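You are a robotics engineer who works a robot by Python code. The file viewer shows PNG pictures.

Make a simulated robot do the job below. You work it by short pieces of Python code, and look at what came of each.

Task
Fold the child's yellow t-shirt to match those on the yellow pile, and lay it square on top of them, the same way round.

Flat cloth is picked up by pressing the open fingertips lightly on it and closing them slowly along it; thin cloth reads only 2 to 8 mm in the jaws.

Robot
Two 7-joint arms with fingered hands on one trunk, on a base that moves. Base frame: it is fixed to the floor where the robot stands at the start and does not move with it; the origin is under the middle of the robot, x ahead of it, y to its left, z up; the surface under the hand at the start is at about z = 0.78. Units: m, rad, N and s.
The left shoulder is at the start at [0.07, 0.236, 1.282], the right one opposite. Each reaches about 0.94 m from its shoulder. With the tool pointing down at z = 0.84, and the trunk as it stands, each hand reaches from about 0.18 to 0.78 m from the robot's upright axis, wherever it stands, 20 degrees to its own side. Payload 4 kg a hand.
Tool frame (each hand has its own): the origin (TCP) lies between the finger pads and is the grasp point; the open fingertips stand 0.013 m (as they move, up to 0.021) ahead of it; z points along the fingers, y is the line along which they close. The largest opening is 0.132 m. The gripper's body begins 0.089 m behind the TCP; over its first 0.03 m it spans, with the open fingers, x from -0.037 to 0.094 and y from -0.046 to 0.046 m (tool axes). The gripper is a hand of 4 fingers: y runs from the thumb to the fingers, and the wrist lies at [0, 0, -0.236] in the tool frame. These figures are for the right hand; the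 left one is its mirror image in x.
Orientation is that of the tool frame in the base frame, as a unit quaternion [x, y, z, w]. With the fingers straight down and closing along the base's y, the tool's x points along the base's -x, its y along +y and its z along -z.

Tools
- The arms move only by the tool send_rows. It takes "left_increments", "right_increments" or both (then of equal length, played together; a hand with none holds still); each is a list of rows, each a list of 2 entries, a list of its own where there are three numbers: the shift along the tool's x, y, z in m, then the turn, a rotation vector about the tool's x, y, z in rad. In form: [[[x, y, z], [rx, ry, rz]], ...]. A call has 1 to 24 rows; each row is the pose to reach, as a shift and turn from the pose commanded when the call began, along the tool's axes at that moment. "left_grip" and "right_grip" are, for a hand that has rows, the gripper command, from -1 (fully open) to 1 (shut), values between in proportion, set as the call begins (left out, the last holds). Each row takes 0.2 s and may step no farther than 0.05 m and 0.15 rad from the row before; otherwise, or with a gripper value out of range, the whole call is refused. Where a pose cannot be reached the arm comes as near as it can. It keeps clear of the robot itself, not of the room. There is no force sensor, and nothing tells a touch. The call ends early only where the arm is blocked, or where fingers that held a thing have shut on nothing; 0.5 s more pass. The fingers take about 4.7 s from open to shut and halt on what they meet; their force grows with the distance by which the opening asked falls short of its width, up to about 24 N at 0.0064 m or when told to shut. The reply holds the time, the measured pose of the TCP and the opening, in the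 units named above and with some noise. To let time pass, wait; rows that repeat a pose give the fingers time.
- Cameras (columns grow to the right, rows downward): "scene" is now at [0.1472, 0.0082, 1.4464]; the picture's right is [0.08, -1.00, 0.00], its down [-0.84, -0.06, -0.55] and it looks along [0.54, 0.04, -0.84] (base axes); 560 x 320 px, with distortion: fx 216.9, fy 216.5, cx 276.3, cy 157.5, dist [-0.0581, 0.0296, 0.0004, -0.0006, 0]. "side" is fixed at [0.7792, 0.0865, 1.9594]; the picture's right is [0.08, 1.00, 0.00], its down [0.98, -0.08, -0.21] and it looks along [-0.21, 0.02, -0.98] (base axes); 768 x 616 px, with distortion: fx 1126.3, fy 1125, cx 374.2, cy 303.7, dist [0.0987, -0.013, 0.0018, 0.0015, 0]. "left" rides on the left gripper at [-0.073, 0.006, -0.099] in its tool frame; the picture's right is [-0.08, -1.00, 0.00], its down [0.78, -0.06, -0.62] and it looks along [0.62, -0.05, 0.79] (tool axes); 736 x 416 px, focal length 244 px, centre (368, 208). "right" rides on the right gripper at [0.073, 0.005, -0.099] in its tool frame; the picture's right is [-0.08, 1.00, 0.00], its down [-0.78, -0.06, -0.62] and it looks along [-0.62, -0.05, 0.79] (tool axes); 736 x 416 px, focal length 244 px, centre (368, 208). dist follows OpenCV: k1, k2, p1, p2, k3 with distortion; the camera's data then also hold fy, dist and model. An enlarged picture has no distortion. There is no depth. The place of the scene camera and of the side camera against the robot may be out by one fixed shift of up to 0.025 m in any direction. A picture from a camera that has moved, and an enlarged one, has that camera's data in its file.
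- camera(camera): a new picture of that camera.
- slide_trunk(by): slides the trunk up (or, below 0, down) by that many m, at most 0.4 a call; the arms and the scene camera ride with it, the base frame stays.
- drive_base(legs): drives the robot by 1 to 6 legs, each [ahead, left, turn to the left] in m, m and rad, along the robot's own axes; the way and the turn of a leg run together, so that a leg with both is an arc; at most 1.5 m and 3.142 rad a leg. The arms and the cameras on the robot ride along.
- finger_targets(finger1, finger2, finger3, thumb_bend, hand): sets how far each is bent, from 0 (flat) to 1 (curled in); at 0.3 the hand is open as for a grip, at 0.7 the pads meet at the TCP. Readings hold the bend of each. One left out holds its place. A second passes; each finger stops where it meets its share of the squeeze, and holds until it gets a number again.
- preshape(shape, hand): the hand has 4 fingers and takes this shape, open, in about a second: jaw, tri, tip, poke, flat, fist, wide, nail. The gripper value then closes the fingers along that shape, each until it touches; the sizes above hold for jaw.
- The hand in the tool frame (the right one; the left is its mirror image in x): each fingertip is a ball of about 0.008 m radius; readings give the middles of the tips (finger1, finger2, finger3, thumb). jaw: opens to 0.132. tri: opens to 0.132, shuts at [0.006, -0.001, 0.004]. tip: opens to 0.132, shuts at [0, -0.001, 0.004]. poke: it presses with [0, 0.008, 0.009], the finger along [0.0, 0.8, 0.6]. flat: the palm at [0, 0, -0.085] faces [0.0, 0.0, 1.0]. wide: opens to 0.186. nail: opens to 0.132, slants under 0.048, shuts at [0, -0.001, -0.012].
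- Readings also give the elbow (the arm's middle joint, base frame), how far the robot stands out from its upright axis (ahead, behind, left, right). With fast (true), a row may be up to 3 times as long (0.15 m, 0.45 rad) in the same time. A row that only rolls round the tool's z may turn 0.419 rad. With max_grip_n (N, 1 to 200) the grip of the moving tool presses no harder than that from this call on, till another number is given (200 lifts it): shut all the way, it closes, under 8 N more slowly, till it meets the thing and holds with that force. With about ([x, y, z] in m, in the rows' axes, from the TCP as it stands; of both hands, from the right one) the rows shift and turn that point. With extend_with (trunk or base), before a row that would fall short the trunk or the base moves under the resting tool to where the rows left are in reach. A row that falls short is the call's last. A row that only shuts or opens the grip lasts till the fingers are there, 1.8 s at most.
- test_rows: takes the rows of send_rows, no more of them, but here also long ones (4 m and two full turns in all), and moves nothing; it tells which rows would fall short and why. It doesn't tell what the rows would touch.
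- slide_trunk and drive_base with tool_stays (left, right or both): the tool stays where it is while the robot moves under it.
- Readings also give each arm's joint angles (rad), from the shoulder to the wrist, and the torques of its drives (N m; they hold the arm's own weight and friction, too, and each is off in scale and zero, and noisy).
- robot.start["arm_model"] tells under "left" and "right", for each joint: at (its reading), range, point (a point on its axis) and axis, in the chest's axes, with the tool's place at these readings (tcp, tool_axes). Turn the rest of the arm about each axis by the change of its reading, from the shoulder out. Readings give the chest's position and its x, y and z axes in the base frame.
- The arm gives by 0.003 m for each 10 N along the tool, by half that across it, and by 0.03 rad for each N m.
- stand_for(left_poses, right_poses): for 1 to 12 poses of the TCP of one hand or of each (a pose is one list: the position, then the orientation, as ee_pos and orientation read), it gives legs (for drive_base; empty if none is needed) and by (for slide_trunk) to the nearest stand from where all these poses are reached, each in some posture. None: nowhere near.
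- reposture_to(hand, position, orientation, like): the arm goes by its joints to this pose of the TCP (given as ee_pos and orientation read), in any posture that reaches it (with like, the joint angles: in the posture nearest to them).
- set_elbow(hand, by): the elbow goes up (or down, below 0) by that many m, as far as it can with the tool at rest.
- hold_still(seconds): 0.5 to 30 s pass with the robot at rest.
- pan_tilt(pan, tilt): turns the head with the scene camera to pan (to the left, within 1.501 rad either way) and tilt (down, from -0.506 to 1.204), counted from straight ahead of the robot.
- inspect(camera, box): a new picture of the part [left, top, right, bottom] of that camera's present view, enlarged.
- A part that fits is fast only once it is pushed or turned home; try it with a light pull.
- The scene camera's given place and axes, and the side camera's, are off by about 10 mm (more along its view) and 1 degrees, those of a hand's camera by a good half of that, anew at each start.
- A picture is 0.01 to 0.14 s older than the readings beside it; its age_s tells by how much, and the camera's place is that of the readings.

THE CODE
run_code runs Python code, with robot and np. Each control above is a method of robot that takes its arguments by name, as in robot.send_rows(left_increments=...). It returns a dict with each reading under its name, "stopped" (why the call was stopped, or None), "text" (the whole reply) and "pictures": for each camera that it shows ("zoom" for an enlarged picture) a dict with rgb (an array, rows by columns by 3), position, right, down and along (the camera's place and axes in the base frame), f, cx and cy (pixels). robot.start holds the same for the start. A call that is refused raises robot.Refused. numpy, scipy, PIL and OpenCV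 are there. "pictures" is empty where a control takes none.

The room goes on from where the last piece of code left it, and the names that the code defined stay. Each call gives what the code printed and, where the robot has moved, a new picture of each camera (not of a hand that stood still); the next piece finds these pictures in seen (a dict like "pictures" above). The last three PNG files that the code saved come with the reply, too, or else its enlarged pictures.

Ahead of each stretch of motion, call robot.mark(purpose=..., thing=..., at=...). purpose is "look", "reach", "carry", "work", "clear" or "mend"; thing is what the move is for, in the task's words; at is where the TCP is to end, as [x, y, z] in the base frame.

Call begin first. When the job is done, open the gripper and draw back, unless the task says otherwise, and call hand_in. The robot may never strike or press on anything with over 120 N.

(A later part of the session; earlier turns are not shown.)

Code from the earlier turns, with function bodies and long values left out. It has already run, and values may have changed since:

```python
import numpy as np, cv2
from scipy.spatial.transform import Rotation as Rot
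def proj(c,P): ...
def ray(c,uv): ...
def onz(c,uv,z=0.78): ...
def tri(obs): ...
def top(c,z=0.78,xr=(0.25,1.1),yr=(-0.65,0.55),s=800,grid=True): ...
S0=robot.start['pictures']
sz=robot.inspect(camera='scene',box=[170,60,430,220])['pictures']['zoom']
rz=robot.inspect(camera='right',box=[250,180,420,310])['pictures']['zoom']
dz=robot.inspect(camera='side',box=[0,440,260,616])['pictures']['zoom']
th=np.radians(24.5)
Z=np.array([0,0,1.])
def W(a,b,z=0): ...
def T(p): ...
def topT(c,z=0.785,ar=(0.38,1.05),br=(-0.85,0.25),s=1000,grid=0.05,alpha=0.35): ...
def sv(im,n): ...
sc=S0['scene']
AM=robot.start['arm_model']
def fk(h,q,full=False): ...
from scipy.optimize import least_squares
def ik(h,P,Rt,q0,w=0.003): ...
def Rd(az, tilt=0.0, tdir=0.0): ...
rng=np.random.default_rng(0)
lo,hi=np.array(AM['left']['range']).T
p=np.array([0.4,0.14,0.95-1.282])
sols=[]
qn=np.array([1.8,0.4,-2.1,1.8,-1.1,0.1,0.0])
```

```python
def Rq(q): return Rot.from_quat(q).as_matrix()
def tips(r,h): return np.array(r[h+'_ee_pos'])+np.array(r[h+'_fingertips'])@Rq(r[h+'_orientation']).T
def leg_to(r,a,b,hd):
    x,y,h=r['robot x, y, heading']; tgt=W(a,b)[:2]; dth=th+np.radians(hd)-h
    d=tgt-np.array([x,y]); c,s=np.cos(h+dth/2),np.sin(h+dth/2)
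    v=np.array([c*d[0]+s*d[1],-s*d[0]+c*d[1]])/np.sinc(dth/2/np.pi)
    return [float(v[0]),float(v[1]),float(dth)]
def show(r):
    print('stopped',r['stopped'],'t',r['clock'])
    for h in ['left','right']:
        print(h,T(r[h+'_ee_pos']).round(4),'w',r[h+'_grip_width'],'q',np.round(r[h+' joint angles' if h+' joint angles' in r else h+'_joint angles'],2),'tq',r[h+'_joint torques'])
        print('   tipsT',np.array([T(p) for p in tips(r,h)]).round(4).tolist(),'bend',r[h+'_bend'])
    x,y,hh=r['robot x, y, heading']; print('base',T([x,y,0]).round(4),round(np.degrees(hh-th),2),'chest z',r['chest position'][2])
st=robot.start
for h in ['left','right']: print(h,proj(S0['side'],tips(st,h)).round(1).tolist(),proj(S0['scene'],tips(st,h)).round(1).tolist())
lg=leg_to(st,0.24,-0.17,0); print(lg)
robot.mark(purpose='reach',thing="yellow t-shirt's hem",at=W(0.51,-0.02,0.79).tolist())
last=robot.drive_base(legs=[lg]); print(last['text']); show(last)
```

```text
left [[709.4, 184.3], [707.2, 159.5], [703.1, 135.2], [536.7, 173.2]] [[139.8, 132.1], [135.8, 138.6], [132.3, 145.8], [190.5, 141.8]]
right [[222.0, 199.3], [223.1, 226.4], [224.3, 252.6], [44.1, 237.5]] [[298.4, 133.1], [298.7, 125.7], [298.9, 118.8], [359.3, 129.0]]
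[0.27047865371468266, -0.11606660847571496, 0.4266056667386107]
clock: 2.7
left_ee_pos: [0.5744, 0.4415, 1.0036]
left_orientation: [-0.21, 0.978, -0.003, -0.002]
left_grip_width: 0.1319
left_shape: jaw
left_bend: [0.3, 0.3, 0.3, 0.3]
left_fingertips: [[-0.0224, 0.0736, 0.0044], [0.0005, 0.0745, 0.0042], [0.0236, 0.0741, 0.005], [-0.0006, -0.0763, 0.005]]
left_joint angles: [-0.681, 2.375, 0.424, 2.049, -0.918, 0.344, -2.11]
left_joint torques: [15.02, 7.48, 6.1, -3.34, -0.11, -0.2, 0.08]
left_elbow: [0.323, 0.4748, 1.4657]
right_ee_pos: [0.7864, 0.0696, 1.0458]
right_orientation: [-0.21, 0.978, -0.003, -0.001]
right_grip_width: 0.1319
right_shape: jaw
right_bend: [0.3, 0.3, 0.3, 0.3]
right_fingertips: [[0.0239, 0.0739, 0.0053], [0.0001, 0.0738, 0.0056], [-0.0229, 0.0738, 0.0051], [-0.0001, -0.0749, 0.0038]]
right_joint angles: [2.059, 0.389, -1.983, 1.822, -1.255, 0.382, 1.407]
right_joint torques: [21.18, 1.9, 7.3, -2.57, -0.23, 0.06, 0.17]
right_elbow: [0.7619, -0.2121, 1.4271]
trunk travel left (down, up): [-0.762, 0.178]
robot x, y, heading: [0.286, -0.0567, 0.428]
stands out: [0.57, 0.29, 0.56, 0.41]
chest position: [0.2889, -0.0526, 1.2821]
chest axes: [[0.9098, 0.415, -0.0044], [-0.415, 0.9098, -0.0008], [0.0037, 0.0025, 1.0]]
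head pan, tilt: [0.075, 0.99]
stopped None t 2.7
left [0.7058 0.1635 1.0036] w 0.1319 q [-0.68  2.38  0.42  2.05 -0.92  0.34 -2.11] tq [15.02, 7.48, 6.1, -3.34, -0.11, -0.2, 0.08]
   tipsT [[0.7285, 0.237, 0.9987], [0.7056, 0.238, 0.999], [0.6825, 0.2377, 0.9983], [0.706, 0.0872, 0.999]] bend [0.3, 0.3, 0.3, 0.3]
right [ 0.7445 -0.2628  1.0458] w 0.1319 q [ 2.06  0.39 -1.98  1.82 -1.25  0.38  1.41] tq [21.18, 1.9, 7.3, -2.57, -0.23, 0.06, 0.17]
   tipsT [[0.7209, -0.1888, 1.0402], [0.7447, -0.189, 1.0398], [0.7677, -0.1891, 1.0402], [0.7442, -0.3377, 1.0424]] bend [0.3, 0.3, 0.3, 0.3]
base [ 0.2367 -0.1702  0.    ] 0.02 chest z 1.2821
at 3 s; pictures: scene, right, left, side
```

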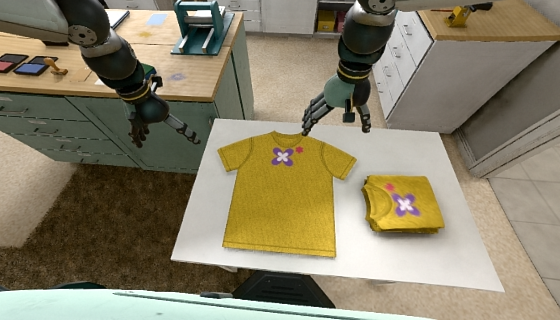

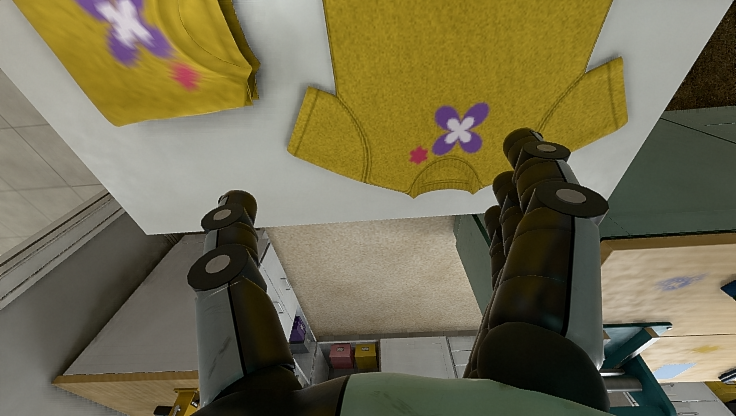

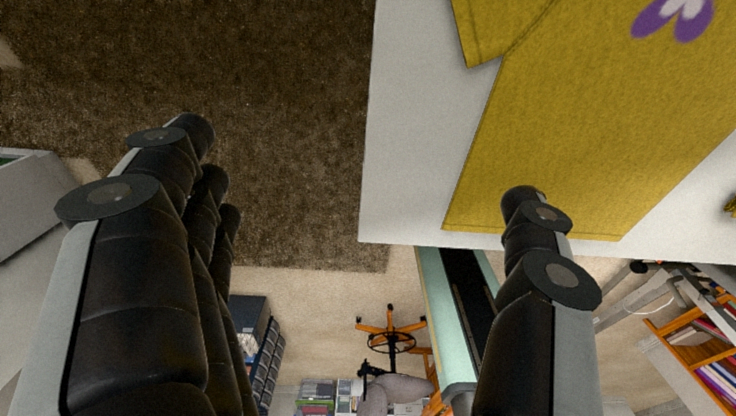

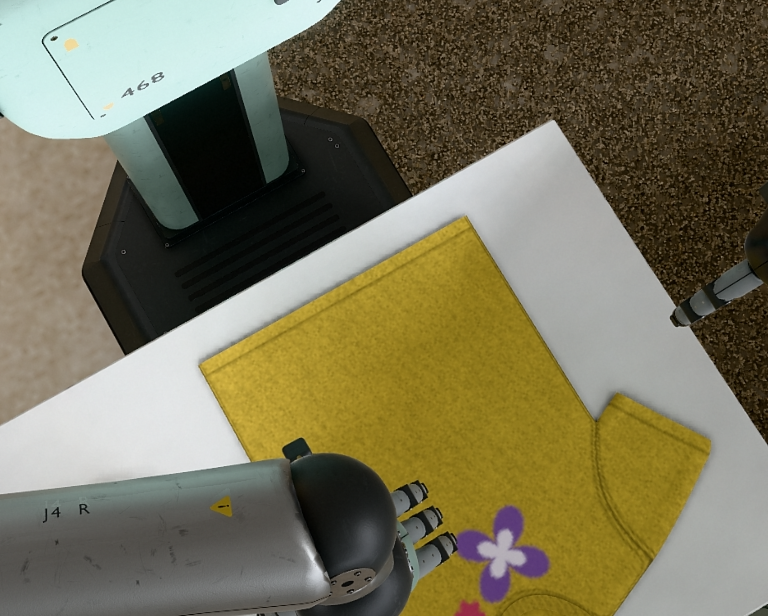

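```python
S1=dict(seen)
sz1=robot.inspect(camera='scene',box=[200,120,460,270])['pictures']['zoom']
sv(topT(sz1,z=0.783),'a.png'); sv(topT(S1['right'],z=0.783),'b.png'); sv(topT(S1['left'],z=0.783),'c.png')
for h in ['left','right']: print(h,proj(S1['side'],tips(last,h)).round(1).tolist(),proj(S1['scene'],tips(last,h)).round(1).tolist())
```

```text
left [[852.4, 254.4], [838.3, 231.4], [822.6, 209.5], [688.6, 314.0]] [[139.9, 132.1], [135.9, 138.6], [132.4, 145.7], [190.7, 141.7]]
right [[420.2, 482.3], [434.7, 508.9], [449.0, 534.9], [269.5, 602.7]] [[298.5, 133.3], [298.7, 126.0], [298.9, 119.0], [359.3, 129.1]]
at 3 s; pictures: a.png, b.png, c.png
```

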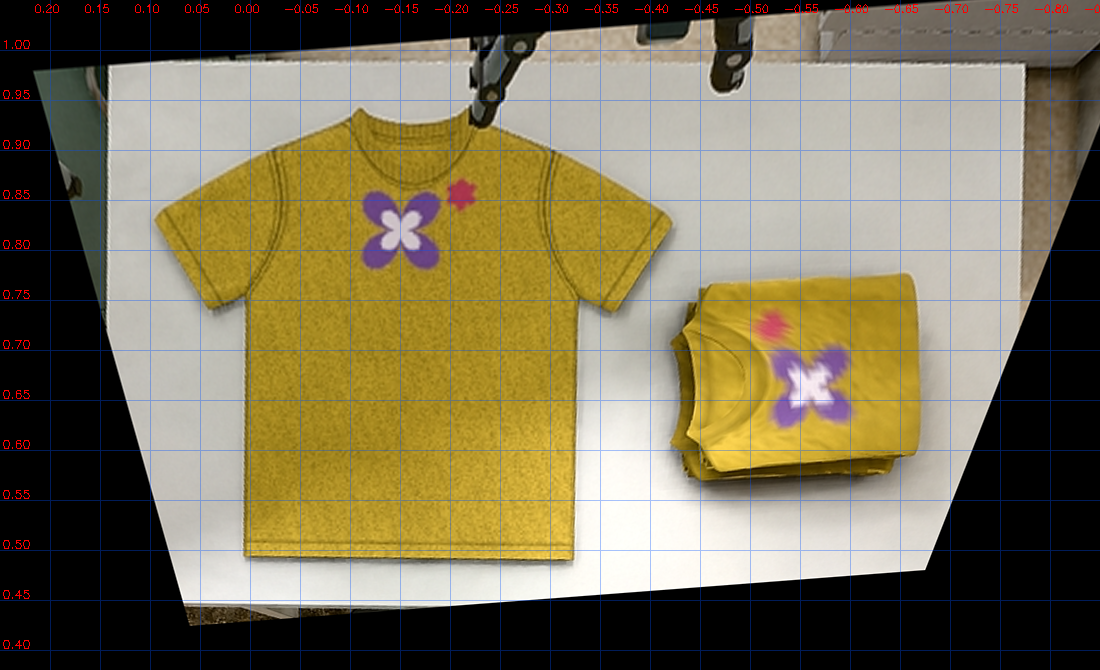

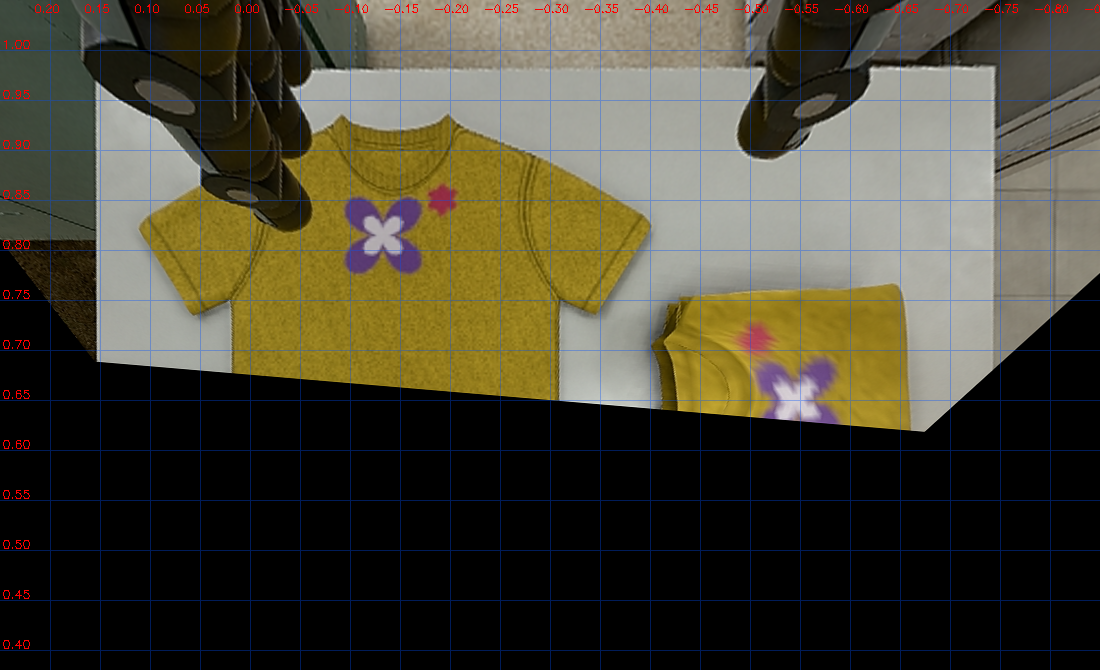

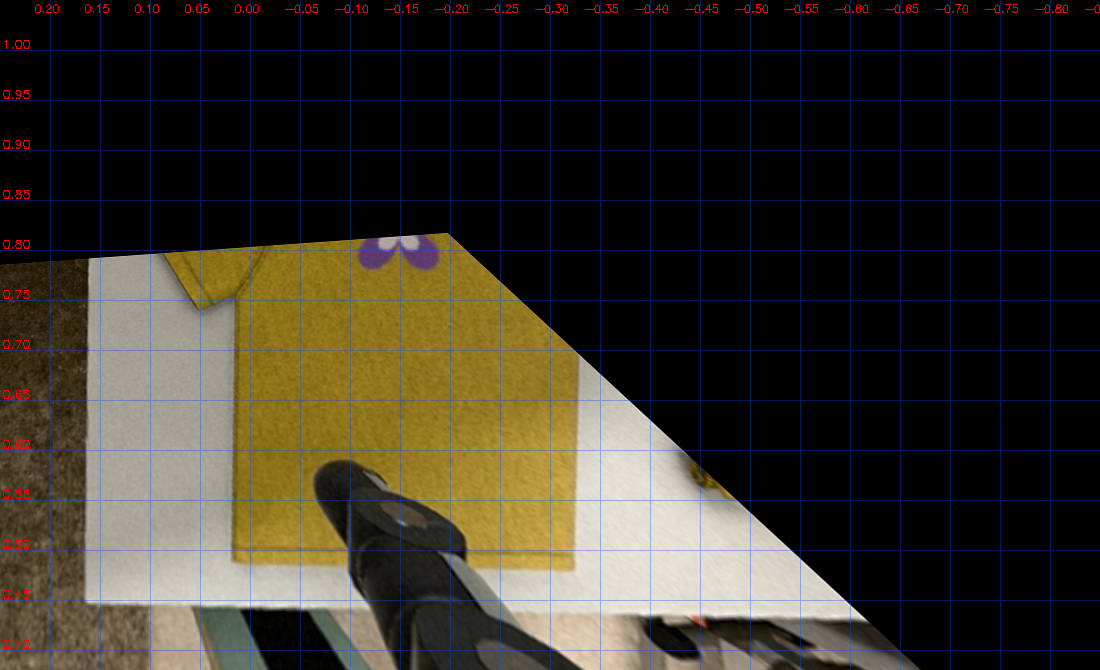

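```python
def back(c,cr,z): return proj(c,W(1.05-cr[1]/1000,0.25-cr[0]/1000,z))
OBS=[]
def add(name,c,d,z=None,sig=1.5):
    for k,v in d.items(): OBS.append((name,c,k,back(c,v,z) if z else np.array(v,float),sig))
add('scene',sz1,dict(hemL=(244,557),hemR=(573,560),apL=(246,294),apR=(579,298),sLt=(155,218),sLl=(209,311),sRt=(672,223),sRl=(614,313),cL=(360,108),fl=(401,230),red=(461,194),tFL=(108,64),tFR=(1025,63)),0.783,1.0)
add('right',S1['right'],dict(apL=(231,299),apR=(559,298),sLt=(139,227),sLl=(193,316),sRt=(651,224),sRl=(596,315),cL=(342,115),cR=(449,114),fl=(383,235),red=(442,199),tFR=(995,66)),0.783,1.0)
add('left',S1['left'],dict(hemL=(232,562),hemR=(574,571),apL=(235,293),sLl=(198,311),tNL=(85,602)),0.783,1.0)
add('side',S0['side'],dict(hemL=(240,562),hemR=(568,556),apL=(235,301),apR=(565,296),sLt=(141,230),sLl=(196,319),sRl=(602,312),fl=(387,235),tNL=(102,609)),0.785,1.2)
add('scene',sz,dict(hemL=(246,566),hemR=(577,567),apL=(249,299),apR=(581,305),sLl=(214,319),sRt=(675,228),sRl=(619,319),cL=(362,118),cR=(472,117),fl=(404,238),red=(464,202),tNL=(106,614),tNR=(1019,619),tFL=(113,73)),0.785,1.0)
add('right',S0['right'],dict(hemR=(384,131),sRl=(414,239),apR=(438,239),sLl=(655,153),sLt=(687,180),tNR=(174,217),tFR=(331,332)),None,1.2)
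add('left',S0['left'],dict(hemL=(455,124),tNL=(362,183)),None,1.0)
# pile points
add('right',rz,dict(pc1=(461,125),pc2=(545,229),pfl=(341,241),pb1=(471,95),pb2=(546,197),pred=(434,273)),None,2.5)
add('side',dz,dict(pc1=(474,291),pc2=(627,541),pfl=(232,592),pb1=(503,277),pb2=(641,531)),None,3)
add('scene',sz1,dict(pc1=(686,437),pc2=(683,329),pfl=(810,385),pb1=(671,441),pb2=(671,340),pred=(772,326)),0.783,1.3)
add('right',S1['right'],dict(pc2=(664,343),pfl=(796,400),pb2=(652,346),pred=(755,337)),0.783,1.5)
KNOWN=[('side',S0['side'],tips(st,'left')[3],(529,181),3),('side',S0['side'],tips(st,'right')[2],(222,264),3),('side',S0['side'],tips(st,'right')[1],(221,238),3),('side',S0['side'],tips(st,'right')[0],(219,211),3),('side',S1['side'],tips(last,'left')[3],(679,319),3)]
cams=['scene','side','left','right']; SIG={'scene':(0.012,0.0175),'side':(0.015,0.0175),'left':(0.006,0.01),'right':(0.006,0.01)}
def corr(c,e):
    M=np.stack([c['right'],c['down'],c['along']],1); M2=M@Rot.from_rotvec(e[3:]).as_matrix()
    d=dict(c); d['position']=c['position']+M@e[:3]; d['right'],d['down'],d['along']=M2.T; return d
names=sorted({o[2] for o in OBS})
P0={n:np.mean([onz(o[1],o[3],0.78) for o in OBS if o[2]==n],0) for n in names}
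def res(x):
    E={c:x[6*i:6*i+6] for i,c in enumerate(cams)}; zt,zs=x[24:26]; P={n:x[26+3*i:29+3*i] for i,n in enumerate(names)}
    r=[]
    for nm,c,k,uv,s in OBS: r+=list((proj(corr(c,E[nm]),P[k])-uv)/s)
    for nm,c,p,uv,s in KNOWN: r+=list((proj(corr(c,E[nm]),p)-uv)/s)
    for c in cams: r+=list(E[c][:3]/SIG[c][0])+list(E[c][3:]/SIG[c][1])
    for n in names:
        if n[0]=='t': r.append((P[n][2]-zt)/0.0005)
        elif n[0]!='p': r.append((P[n][2]-zs)/0.001)
    r+=[(zt-0.78)/0.004,(zs-zt-0.004)/0.003]
    return np.array(r)
x0=np.r_[np.zeros(24),0.78,0.784,np.concatenate([P0[n] for n in names])]
s=least_squares(res,x0,loss='soft_l1',x_scale=0.01); x=s.x
CE={c:x[6*i:6*i+6] for i,c in enumerate(cams)}
print('rms',np.sqrt(np.mean(res(x)**2)),'table',x[24:26])
for c in cams: print(c,CE[c].round(4))
PT={n:T(x[26+3*i:29+3*i]) for i,n in enumerate(names)}
for n in names: print(n,PT[n].round(4))
def C(name,c): return corr(c,CE[name])
sv(topT(C('scene',sz1),z=PT['pfl'][2],ar=(0.5,0.85),br=(-0.7,-0.33),s=2000),'a.png')
sv(topT(C('right',rz),z=PT['pfl'][2],ar=(0.5,0.85),br=(-0.7,-0.33),s=2000),'b.png')
```

```text
rms 0.5416132209132145 table [0.77944736 0.78431349]
scene [-0.0075 -0.0041 -0.0044 -0.0082 -0.0114 -0.0053]
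side [-0.004  -0.0074 -0.013  -0.0003  0.0074  0.0191]
left [-0.0011  0.002   0.0086 -0.0038  0.0026 -0.0139]
right [-0.0041  0.0023 -0.0047  0.0006  0.0025  0.001 ]
apL [0.7509 0.0204 0.7841]
apR [ 0.7497 -0.3135  0.7842]
cL [ 0.9362 -0.0923  0.7842]
cR [ 0.9368 -0.2012  0.7843]
fl [ 0.8147 -0.1348  0.7844]
hemL [0.4865 0.0201 0.7843]
hemR [ 0.4863 -0.3109  0.7846]
pb1 [ 0.6034 -0.4038  0.7919]
pb2 [ 0.7022 -0.4032  0.7915]
pc1 [ 0.6047 -0.4117  0.8119]
pc2 [ 0.7032 -0.4056  0.8158]
pfl [ 0.6511 -0.5272  0.8149]
pred [ 0.7087 -0.4916  0.8129]
red [ 0.8513 -0.1943  0.7843]
sLl [0.7331 0.0575 0.7847]
sLt [0.8243 0.1137 0.7843]
sRl [ 0.7333 -0.3502  0.7843]
sRt [ 0.8253 -0.4053  0.7843]
tFL [0.9837 0.1622 0.7795]
tFR [ 0.989  -0.7573  0.7795]
tNL [0.4398 0.1637 0.7794]
tNR [ 0.4398 -0.7559  0.7794]
at 3 s; pictures: a.png, b.png
```

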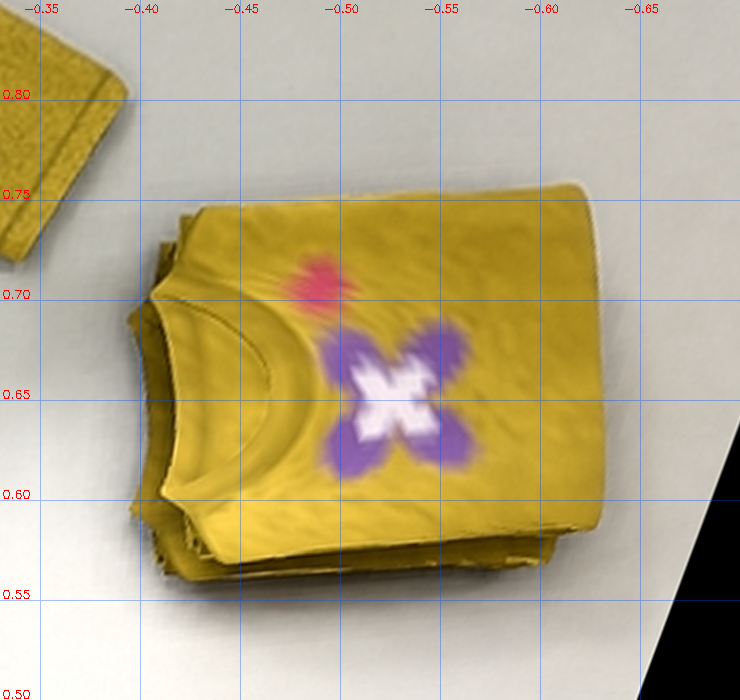

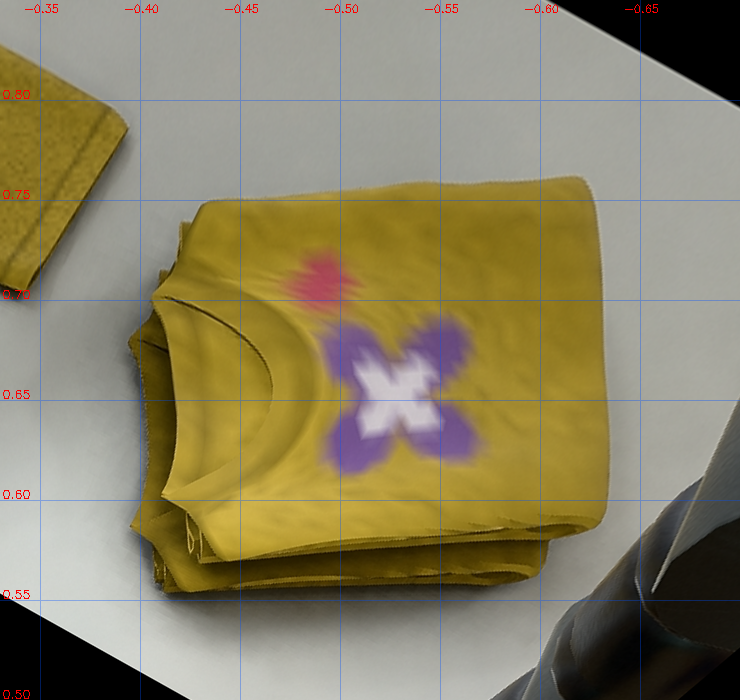

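```python
THD=np.degrees(th)
def RT(az,tilt=0.,tdir=0.): return Rd(az+THD,tilt,tdir+THD)
def chest(r): return np.array(r['chest position']),np.array(r['chest axes']).T
def ikw(r,h,P,Rt,q0=None):
    c,M=chest(r); return ik(h,M.T@(P-c),M.T@Rt,qn if q0 is None else q0,w=0.001)
P=W(0.57,0.03,0.93); Rt=RT(180)
q,e,er,m=ikw(last,'left',P,Rt); print(q.round(2),e,m)
robot.mark(purpose='reach',thing="yellow t-shirt's left hem corner",at=W(0.522,-0.01,0.80).tolist())
try:
    last=robot.reposture_to(hand='left',position=P.tolist(),orientation=Rot.from_matrix(Rt).as_quat().tolist(),like=q.tolist()); print(last['text'][:300]); show(last)
except robot.Refused as ex: print('refused',ex)
```

```text
[ 1.89  0.77 -2.12  2.46 -1.19 -0.1   0.03] 0.00015769713796843818 0.054074837052815905
clock: 9.4
left_ee_pos: [0.5066, 0.2637, 0.9304]
left_orientation: [0.841, -0.541, 0.002, 0.002]
left_grip_width: 0.1319
left_shape: jaw
left_bend: [0.3, 0.3, 0.3, 0.3]
left_fingertips: [[-0.0224, 0.0736, 0.0044], [0.0005, 0.0745, 0.0042], [0.0236, 0.0741, 0.005], [-0.0006, -0.0763, 0.005]]
left_joi
stopped None t 9.4
left [0.5703 0.0299 0.9304] w 0.1319 q [ 1.87  0.79 -2.09  2.47 -1.22 -0.1   0.04] tq [14.08, -1.56, 5.84, -0.17, -0.13, 0.0, 0.03]
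   tipsT [[0.4967, 0.0523, 0.926], [0.4958, 0.0294, 0.9263], [0.4962, 0.0063, 0.9256], [0.6466, 0.0304, 0.9253]] bend [0.3, 0.3, 0.3, 0.3]
right [ 0.7435 -0.263   1.0462] w 0.1319 q [ 2.06  0.39 -1.98  1.82 -1.25  0.38  1.41] tq [20.23, 0.96, 6.04, -2.7, -0.13, 0.04, 0.17]
   tipsT [[0.7199, -0.189, 1.0405], [0.7437, -0.1892, 1.0402], [0.7667, -0.1893, 1.0406], [0.7432, -0.3379, 1.0428]] bend [0.3, 0.3, 0.3, 0.3]
base [ 0.2368 -0.1702  0.    ] 0.02 chest z 1.2819
at 9 s; pictures: scene, left, side
```

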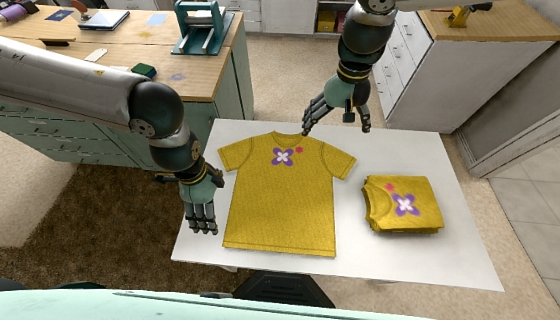

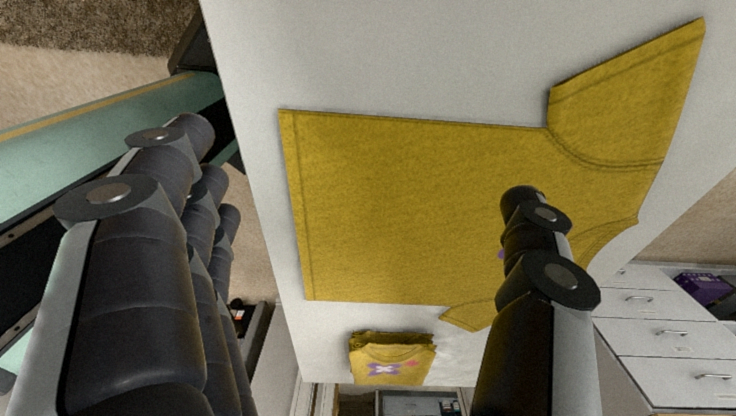

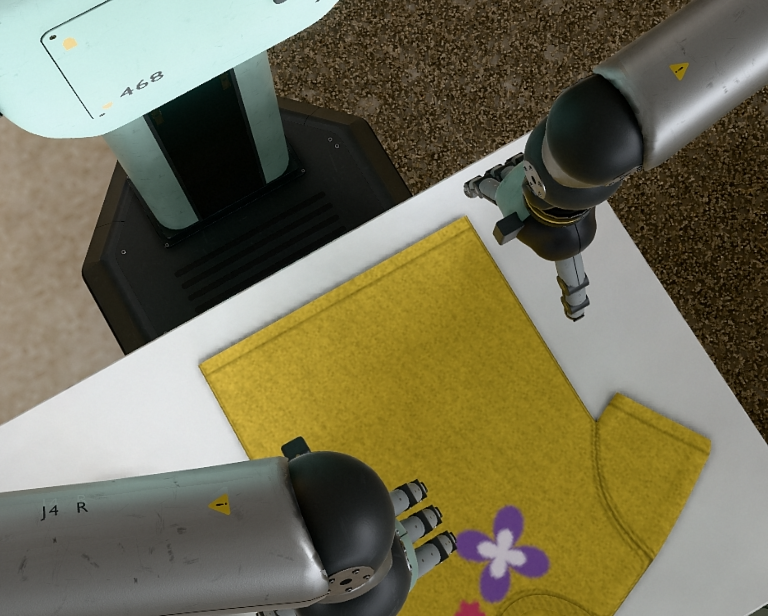

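```python
from scipy.spatial.transform import Slerp
from scipy.interpolate import PchipInterpolator
CMD={}
def sync(r):
    for h in ['left','right']: CMD[h]=(np.array(r[h+'_ee_pos']),Rq(r[h+'_orientation']))
sync(last); CMD['left']=(P,Rt)
def G(w): return float(np.clip(1-2*w/0.132,-1,1))
def incs(h,poses):
    P0_,R0=CMD[h]
    return [[(R0.T@(p-P0_)).tolist(),Rot.from_matrix(R0.T@R).as_rotvec().tolist()] for p,R in poses]
def path(h,keys,n,ease=True):
    """smooth path through key poses, n rows"""
    ks=[CMD[h]]+list(keys); Ps=np.array([k[0] for k in ks]); Rs=Rot.from_matrix([k[1] for k in ks])
    d=np.linalg.norm(np.diff(Ps,axis=0),axis=1)+0.15*(Rs[:-1].inv()*Rs[1:]).magnitude()+1e-6
    s=np.r_[0,np.cumsum(d)]/d.sum(); u=np.arange(1,n+1)/n
    if ease: u=0.5*u+0.5*(0.5-0.5*np.cos(np.pi*u))
    u=np.clip(u,0,1); s[-1]=1
    Pi=PchipInterpolator(s,Ps)(u); Ri=Slerp(s,Rs)(u).as_matrix()
    return list(zip(Pi,Ri))
def args(L,R):
    kw={}
    if L is not None: kw['left_increments']=incs('left',L)
    if R is not None: kw['right_increments']=incs('right',R)
    return kw
def steps(h,ps):
    ks=[CMD[h]]+list(ps)
    return round(max(np.linalg.norm(a[0]-b[0]) for a,b in zip(ks,ks[1:])),4),round(max(Rot.from_matrix(a[1].T@b[1]).magnitude() for a,b in zip(ks,ks[1:])),3)
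def test(L=None,R=None):
    for h,ps in [('left',L),('right',R)]:
        if ps is not None: print(h,'max step',steps(h,ps))
    r=robot.test_rows(**args(L,R)); print(r['text'][:900]); return r
def go(L=None,R=None,lg=None,rg=None,**kw):
    global last
    kw.update(args(L,R))
    if lg is not None: kw['left_grip']=lg
    if rg is not None: kw['right_grip']=rg
    last=robot.send_rows(**kw)
    for h,ps in [('left',L),('right',R)]:
        if ps is not None:
            CMD[h]=ps[-1]; e=np.linalg.norm(np.array(last[h+'_ee_pos'])-ps[-1][0])
            if last['stopped'] or e>0.008: print('!!',h,last['stopped'],round(e,4),last['text'][:400])
    return last
print('box',T(onz(C('side',seen['side']),(498,236),1.1)).round(3))
L=path('left',[(W(0.524,-0.012,0.835),RT(180))],16)
R=path('right',[(W(0.60,-0.275,0.94),RT(150)),(W(0.524,-0.279,0.835),RT(180))],16)
r=test(L,R)
```

```text
box [ 0.582 -0.036  1.1  ]
left max step (np.float64(0.0091), 0.0)
right max step (np.float64(0.0241), 0.136)
every row is in reach
left fingertips at the last pose, as now bent (base frame): [[0.405, 0.197, 0.83], [0.414, 0.176, 0.83], [0.424, 0.155, 0.83], [0.551, 0.238, 0.831]]
right fingertips at the last pose, as now bent (base frame): [[0.534, -0.089, 0.831], [0.524, -0.068, 0.831], [0.515, -0.047, 0.831], [0.66, -0.006, 0.832]]
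at 9 s; pictures: scene, side
```

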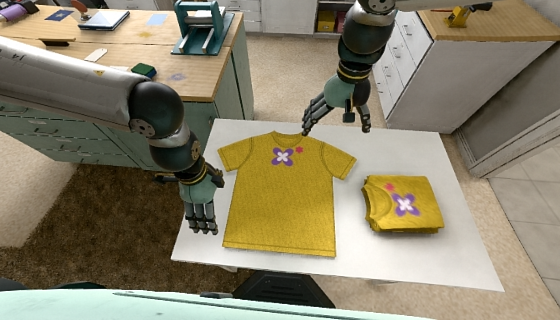

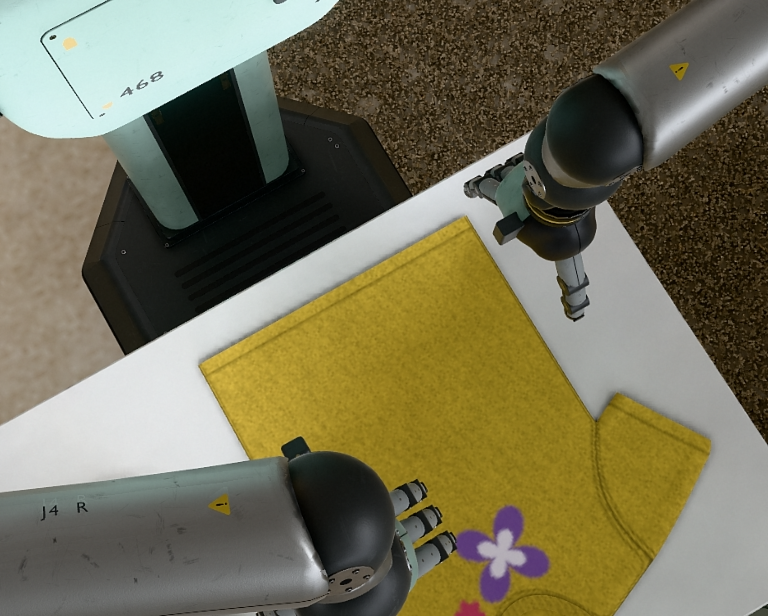

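```python
L=path('left',[(W(0.524,-0.012,0.82),RT(180))],17)
R=path('right',[(W(0.60,-0.275,0.94),RT(150)),(W(0.524,-0.279,0.82),RT(180))],17)
robot.mark(purpose='reach',thing="yellow t-shirt's hem corners",at=W(0.524,-0.279,0.80).tolist())
go(L,R,G(0.042),G(0.042)); show(last); print(last['left_fingertips'],last['right_fingertips'])
```

```text
stopped None t 14.0
left [ 0.5239 -0.0118  0.8202] w 0.0416 q [ 1.54  0.56 -2.2   2.35 -1.1  -0.46  0.12] tq [14.74, 0.99, 5.21, 2.35, -0.02, -0.08, 0.06]
   tipsT [[0.4953, 0.0108, 0.8152], [0.4951, -0.0119, 0.8159], [0.495, -0.0349, 0.815], [0.5561, -0.0113, 0.8161]] bend [0.57, 0.57, 0.57, 0.57]
right [ 0.5228 -0.2788  0.8215] w 0.0423 q [ 1.61  0.33 -2.25  2.31 -1.02 -0.4   0.29] tq [16.4, 0.83, 4.38, 3.66, -0.01, 0.21, 0.14]
   tipsT [[0.4947, -0.3019, 0.8162], [0.4941, -0.279, 0.8162], [0.4948, -0.2556, 0.8167], [0.5542, -0.2791, 0.8174]] bend [0.58, 0.58, 0.58, 0.57]
base [ 0.2368 -0.1702  0.    ] 0.02 chest z 1.2836
[[-0.0227, 0.0285, 0.005], [0.0, 0.0288, 0.0044], [0.023, 0.0289, 0.0054], [-0.0004, -0.0322, 0.004]] [[0.0232, 0.0279, 0.0054], [0.0003, 0.0286, 0.0053], [-0.0231, 0.0281, 0.0048], [0.0002, -0.0315, 0.004]]
at 14 s; pictures: scene, right, left, side
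```

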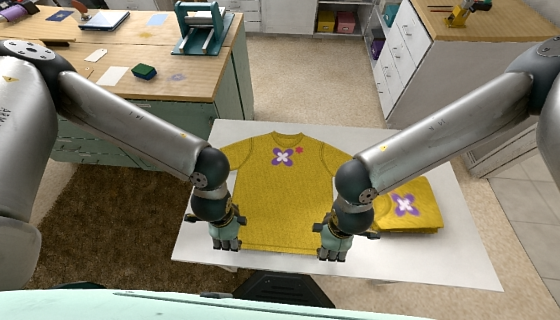

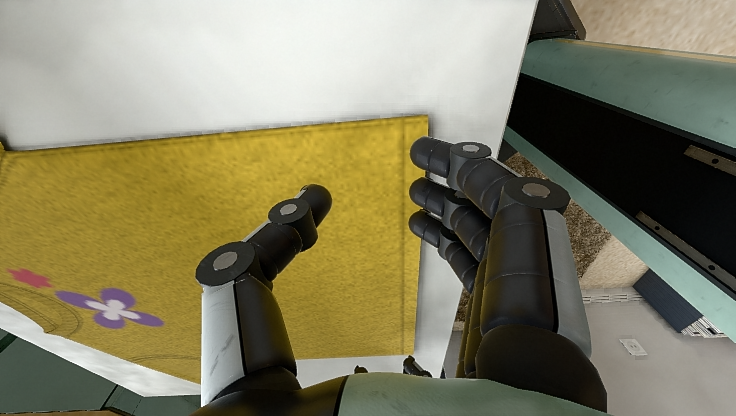

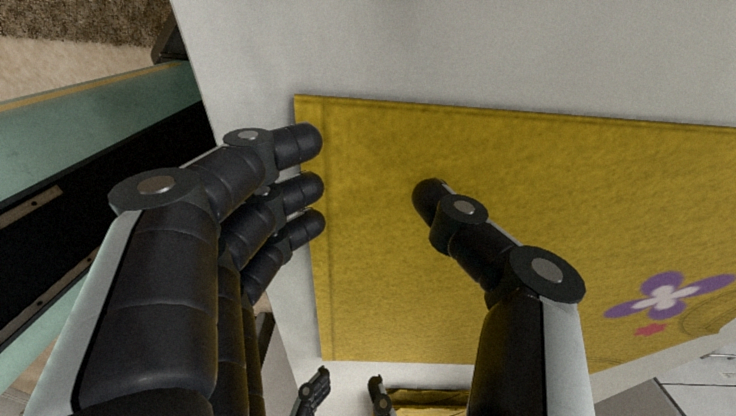

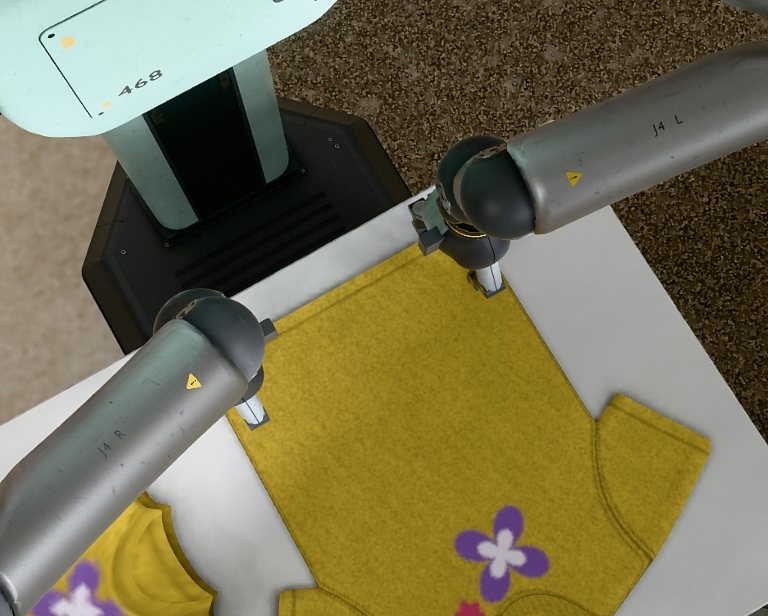

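```python
S2=dict(seen)
print(T(onz(C('left',S2['left']),(294,95),0.784)),T(onz(C('right',S2['right']),(428,114),0.784)))
print(tri([(C('left',S2['left']),(294,95)),(C('right',S2['right']),(414,357))]),tri([(C('left',S2['left']),(322,359)),(C('right',S2['right']),(428,114))]))
def brief(r):
    for h in ['left','right']:
        print(h,T(r[h+'_ee_pos']).round(4),'w',r[h+'_grip_width'],'tq',r[h+'_joint torques'],'tips',r[h+'_fingertips'])
def shift(h,d,n,ease=True): return path(h,[(CMD[h][0]+d,CMD[h][1])],n,ease)
go(shift('left',-0.024*Z,5),shift('right',-0.025*Z,5)); brief(last)
```

```text
[0.48251386 0.02073233 0.784     ] [ 0.48932267 -0.30717782  0.784     ]
(array([0.43246027, 0.22111481, 0.78789512]), [0.0016, 0.0016]) (array([ 0.57200746, -0.07687879,  0.78411739]), [0.0007, 0.0007])
left [ 0.5239 -0.0123  0.7966] w 0.0416 tq [14.31, 1.03, 5.47, 2.36, 0.19, -0.05, 0.04] tips [[-0.0227, 0.0285, 0.005], [0.0, 0.0288, 0.0044], [0.023, 0.0289, 0.0054], [-0.0004, -0.0322, 0.004]]
right [ 0.5229 -0.2786  0.7962] w 0.0423 tq [15.81, 0.95, 4.56, 4.87, 0.11, 0.15, 0.11] tips [[0.0232, 0.0279, 0.0054], [0.0003, 0.0286, 0.0053], [-0.0231, 0.0281, 0.0048], [0.0002, -0.0315, 0.004]]
at 15 s; pictures: scene, right, left, side
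```

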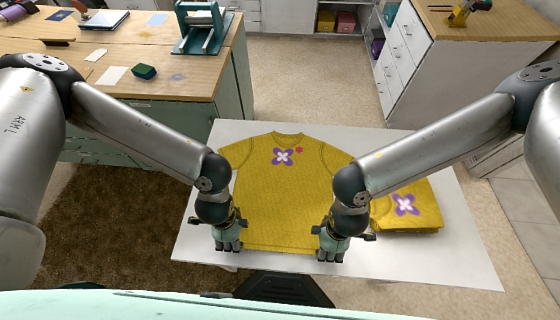

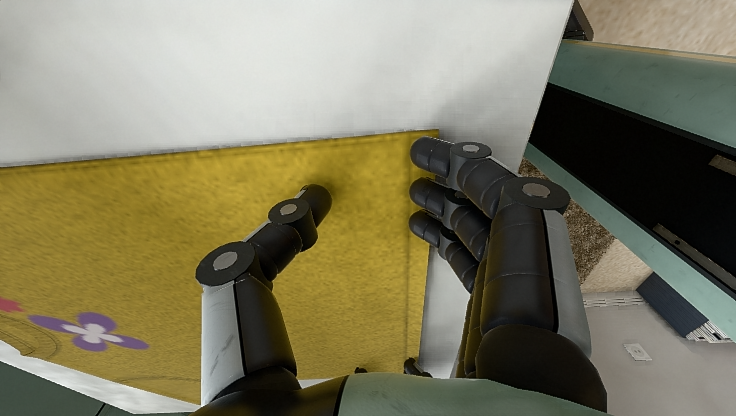

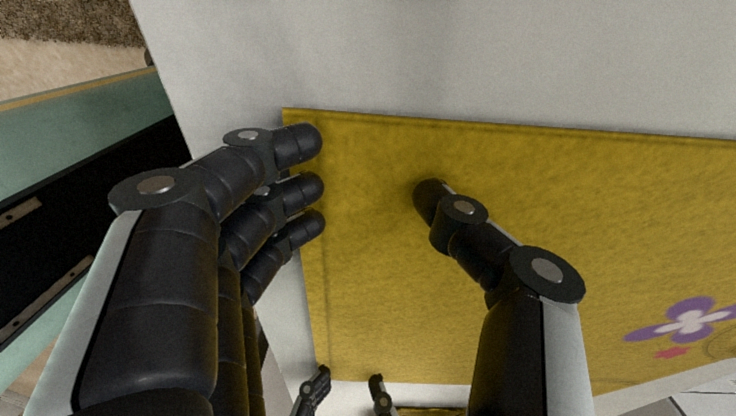

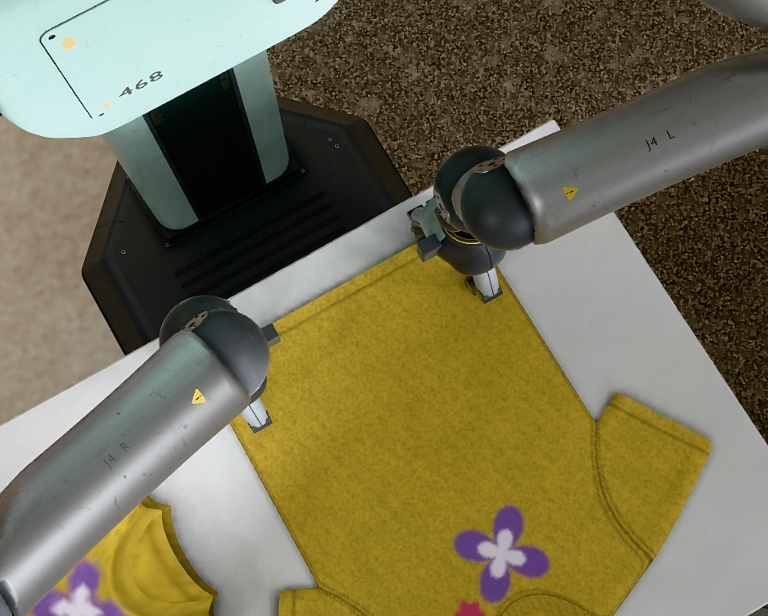

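```python
go(shift('left',-0.004*Z,2),shift('right',-0.004*Z,2)); brief(last); print(CMD['left'][0][2],CMD['right'][0][2])
```

```text
left [ 0.5237 -0.0125  0.7956] w 0.0423 tq [12.65, 1.23, 3.76, 1.55, 0.25, -0.12, -0.01] tips [[-0.0227, 0.0285, 0.005], [0.0, 0.0288, 0.0044], [0.023, 0.0289, 0.0054], [-0.0004, -0.0322, 0.004]]
right [ 0.5229 -0.2786  0.7958] w 0.043 tq [13.32, 0.82, 3.41, 3.74, 0.34, 0.33, 0.11] tips [[0.0236, 0.0295, 0.0052], [0.0004, 0.0296, 0.0051], [-0.0234, 0.029, 0.0052], [0.0002, -0.0315, 0.004]]
0.7919999999999999 0.7909999999999998
at 16 s; pictures: scene, side
```

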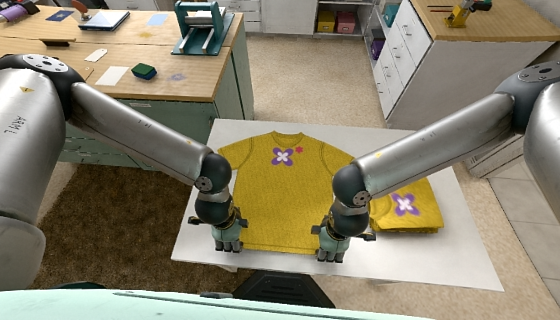

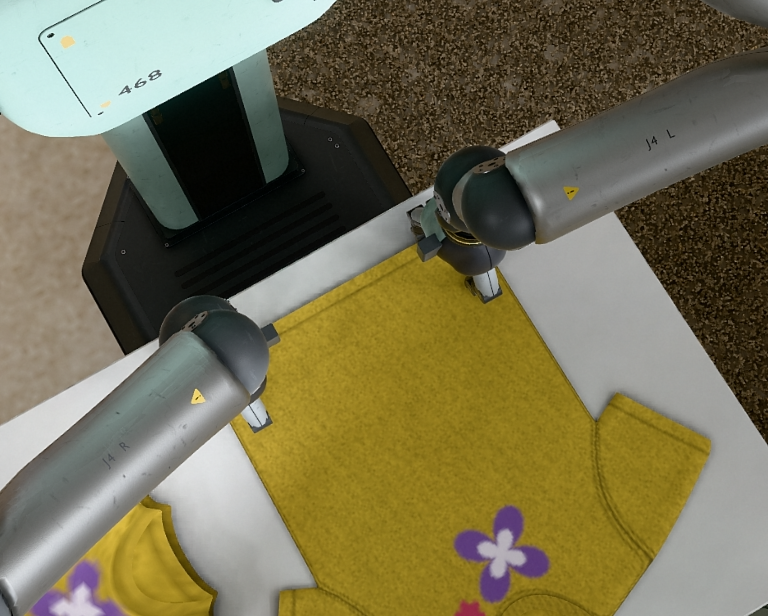

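```python
go(shift('left',0.001*Z,9,False),shift('right',0.002*Z,9,False),1,1); brief(last)
for h in ['left','right']:
    z_=robot.inspect(camera=h,box=[250,90,490,260])['pictures']['zoom']; sv(z_['rgb'],h+'.png')
```

```text
left [ 0.5241 -0.0132  0.7958] w 0.0 tq [12.45, 0.49, 3.84, 1.29, 0.01, -0.14, 0.01] tips [[-0.0228, -0.0055, 0.0006], [-0.0002, 0.0093, 0.0044], [0.0231, -0.0022, 0.0024], [-0.0006, -0.0073, 0.0016]]
right [ 0.523  -0.2786  0.7964] w 0.0 tq [13.23, 1.36, 2.08, 3.63, -0.62, 0.56, 0.22] tips [[0.0235, -0.0125, -0.001], [0.0002, 0.0066, 0.0051], [-0.0234, -0.0035, 0.0016], [-0.0002, -0.0109, 0.0035]]
at 21 s; pictures: scene, right, left, side, left.png, right.png
```

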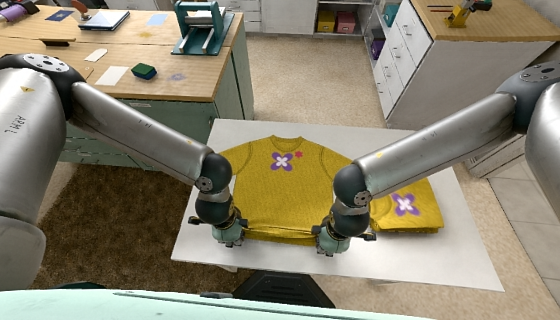

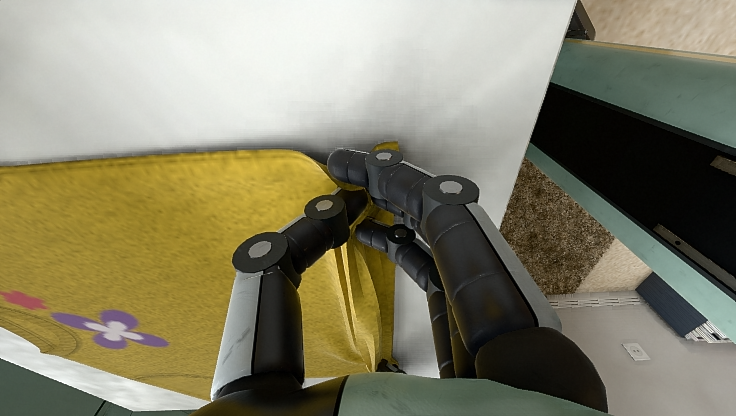

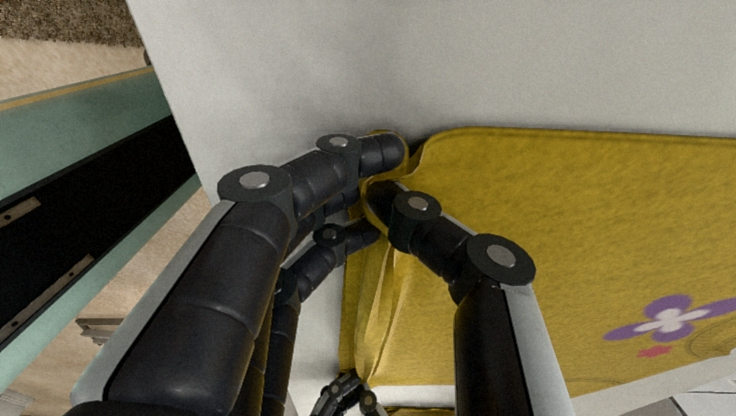

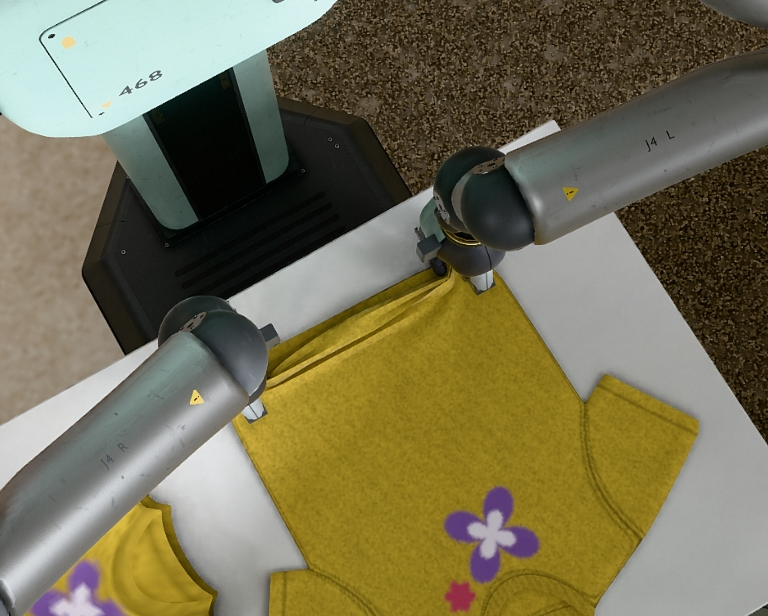

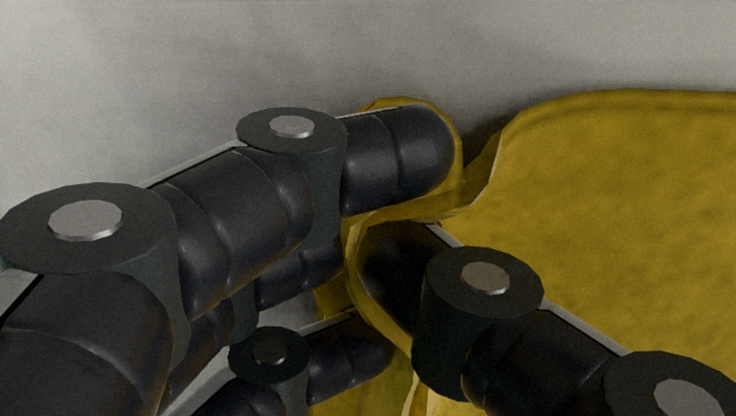

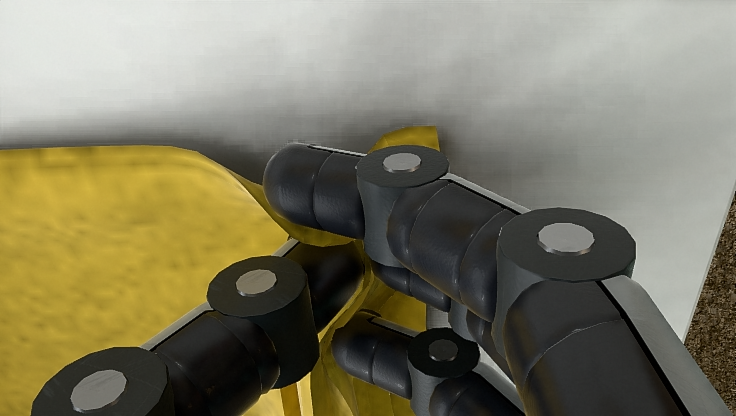

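```python
bl,br_=-0.012,-0.279
keys=lambda b,ks:[(W(a,b+db,z),RT(180)) for a,db,z in ks]
ks=[(0.53,0.0,0.83),(0.575,0.006,0.93),(0.60,0.01,1.0)]
L=path('left',keys(bl,ks),9); R=path('right',keys(br_,ks),9)
ks2=ks+[(0.60,0.014,1.08),(0.57,0.018,1.17),(0.53,0.02,1.245)]
test(path('left',keys(bl,ks2),20),path('right',keys(br_,ks2),20))
robot.mark(purpose='work',thing="yellow t-shirt (turn it over)",at=W(0.53,-0.259,1.245).tolist())
go(L,R); show(last)
```

```text
left max step (np.float64(0.0312), 0.0)
right max step (np.float64(0.0312), 0.0)
every row is in reach
left fingertips at the last pose, as now bent (base frame): [[0.475, 0.25, 1.244], [0.47, 0.223, 1.24], [0.49, 0.207, 1.243], [0.486, 0.23, 1.243]]
right fingertips at the last pose, as now bent (base frame): [[0.61, -0.033, 1.247], [0.583, -0.02, 1.24], [0.583, 0.006, 1.244], [0.599, -0.012, 1.243]]
stopped None t 25.9
left [ 0.5998 -0.0022  1.0002] w 0.0 q [ 2.06  0.69 -2.01  2.42 -1.22  0.17  0.1 ] tq [13.71, -1.35, 5.82, -2.22, -0.45, -0.12, 0.02]
   tipsT [[0.6101, 0.0209, 1.0015], [0.588, -0.0022, 0.9925], [0.6019, -0.0253, 0.9978], [0.6054, -0.002, 0.9993]] bend [0.78, 0.67, 0.75, 0.72]
right [ 0.5988 -0.2697  1.0006] w 0.0 q [ 1.99  0.49 -1.89  2.35 -1.23  0.18  0.26] tq [15.59, 1.43, 5.47, -0.36, -0.51, 0.12, 0.05]
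   tipsT [[0.6112, -0.2932, 1.0015], [0.5898, -0.2696, 0.9923], [0.607, -0.2469, 0.9996], [0.5994, -0.2692, 1.0024]] bend [0.78, 0.68, 0.77, 0.76]
base [ 0.2368 -0.1702  0.    ] 0.02 chest z 1.2819
at 26 s; pictures: scene, right, left, side
```

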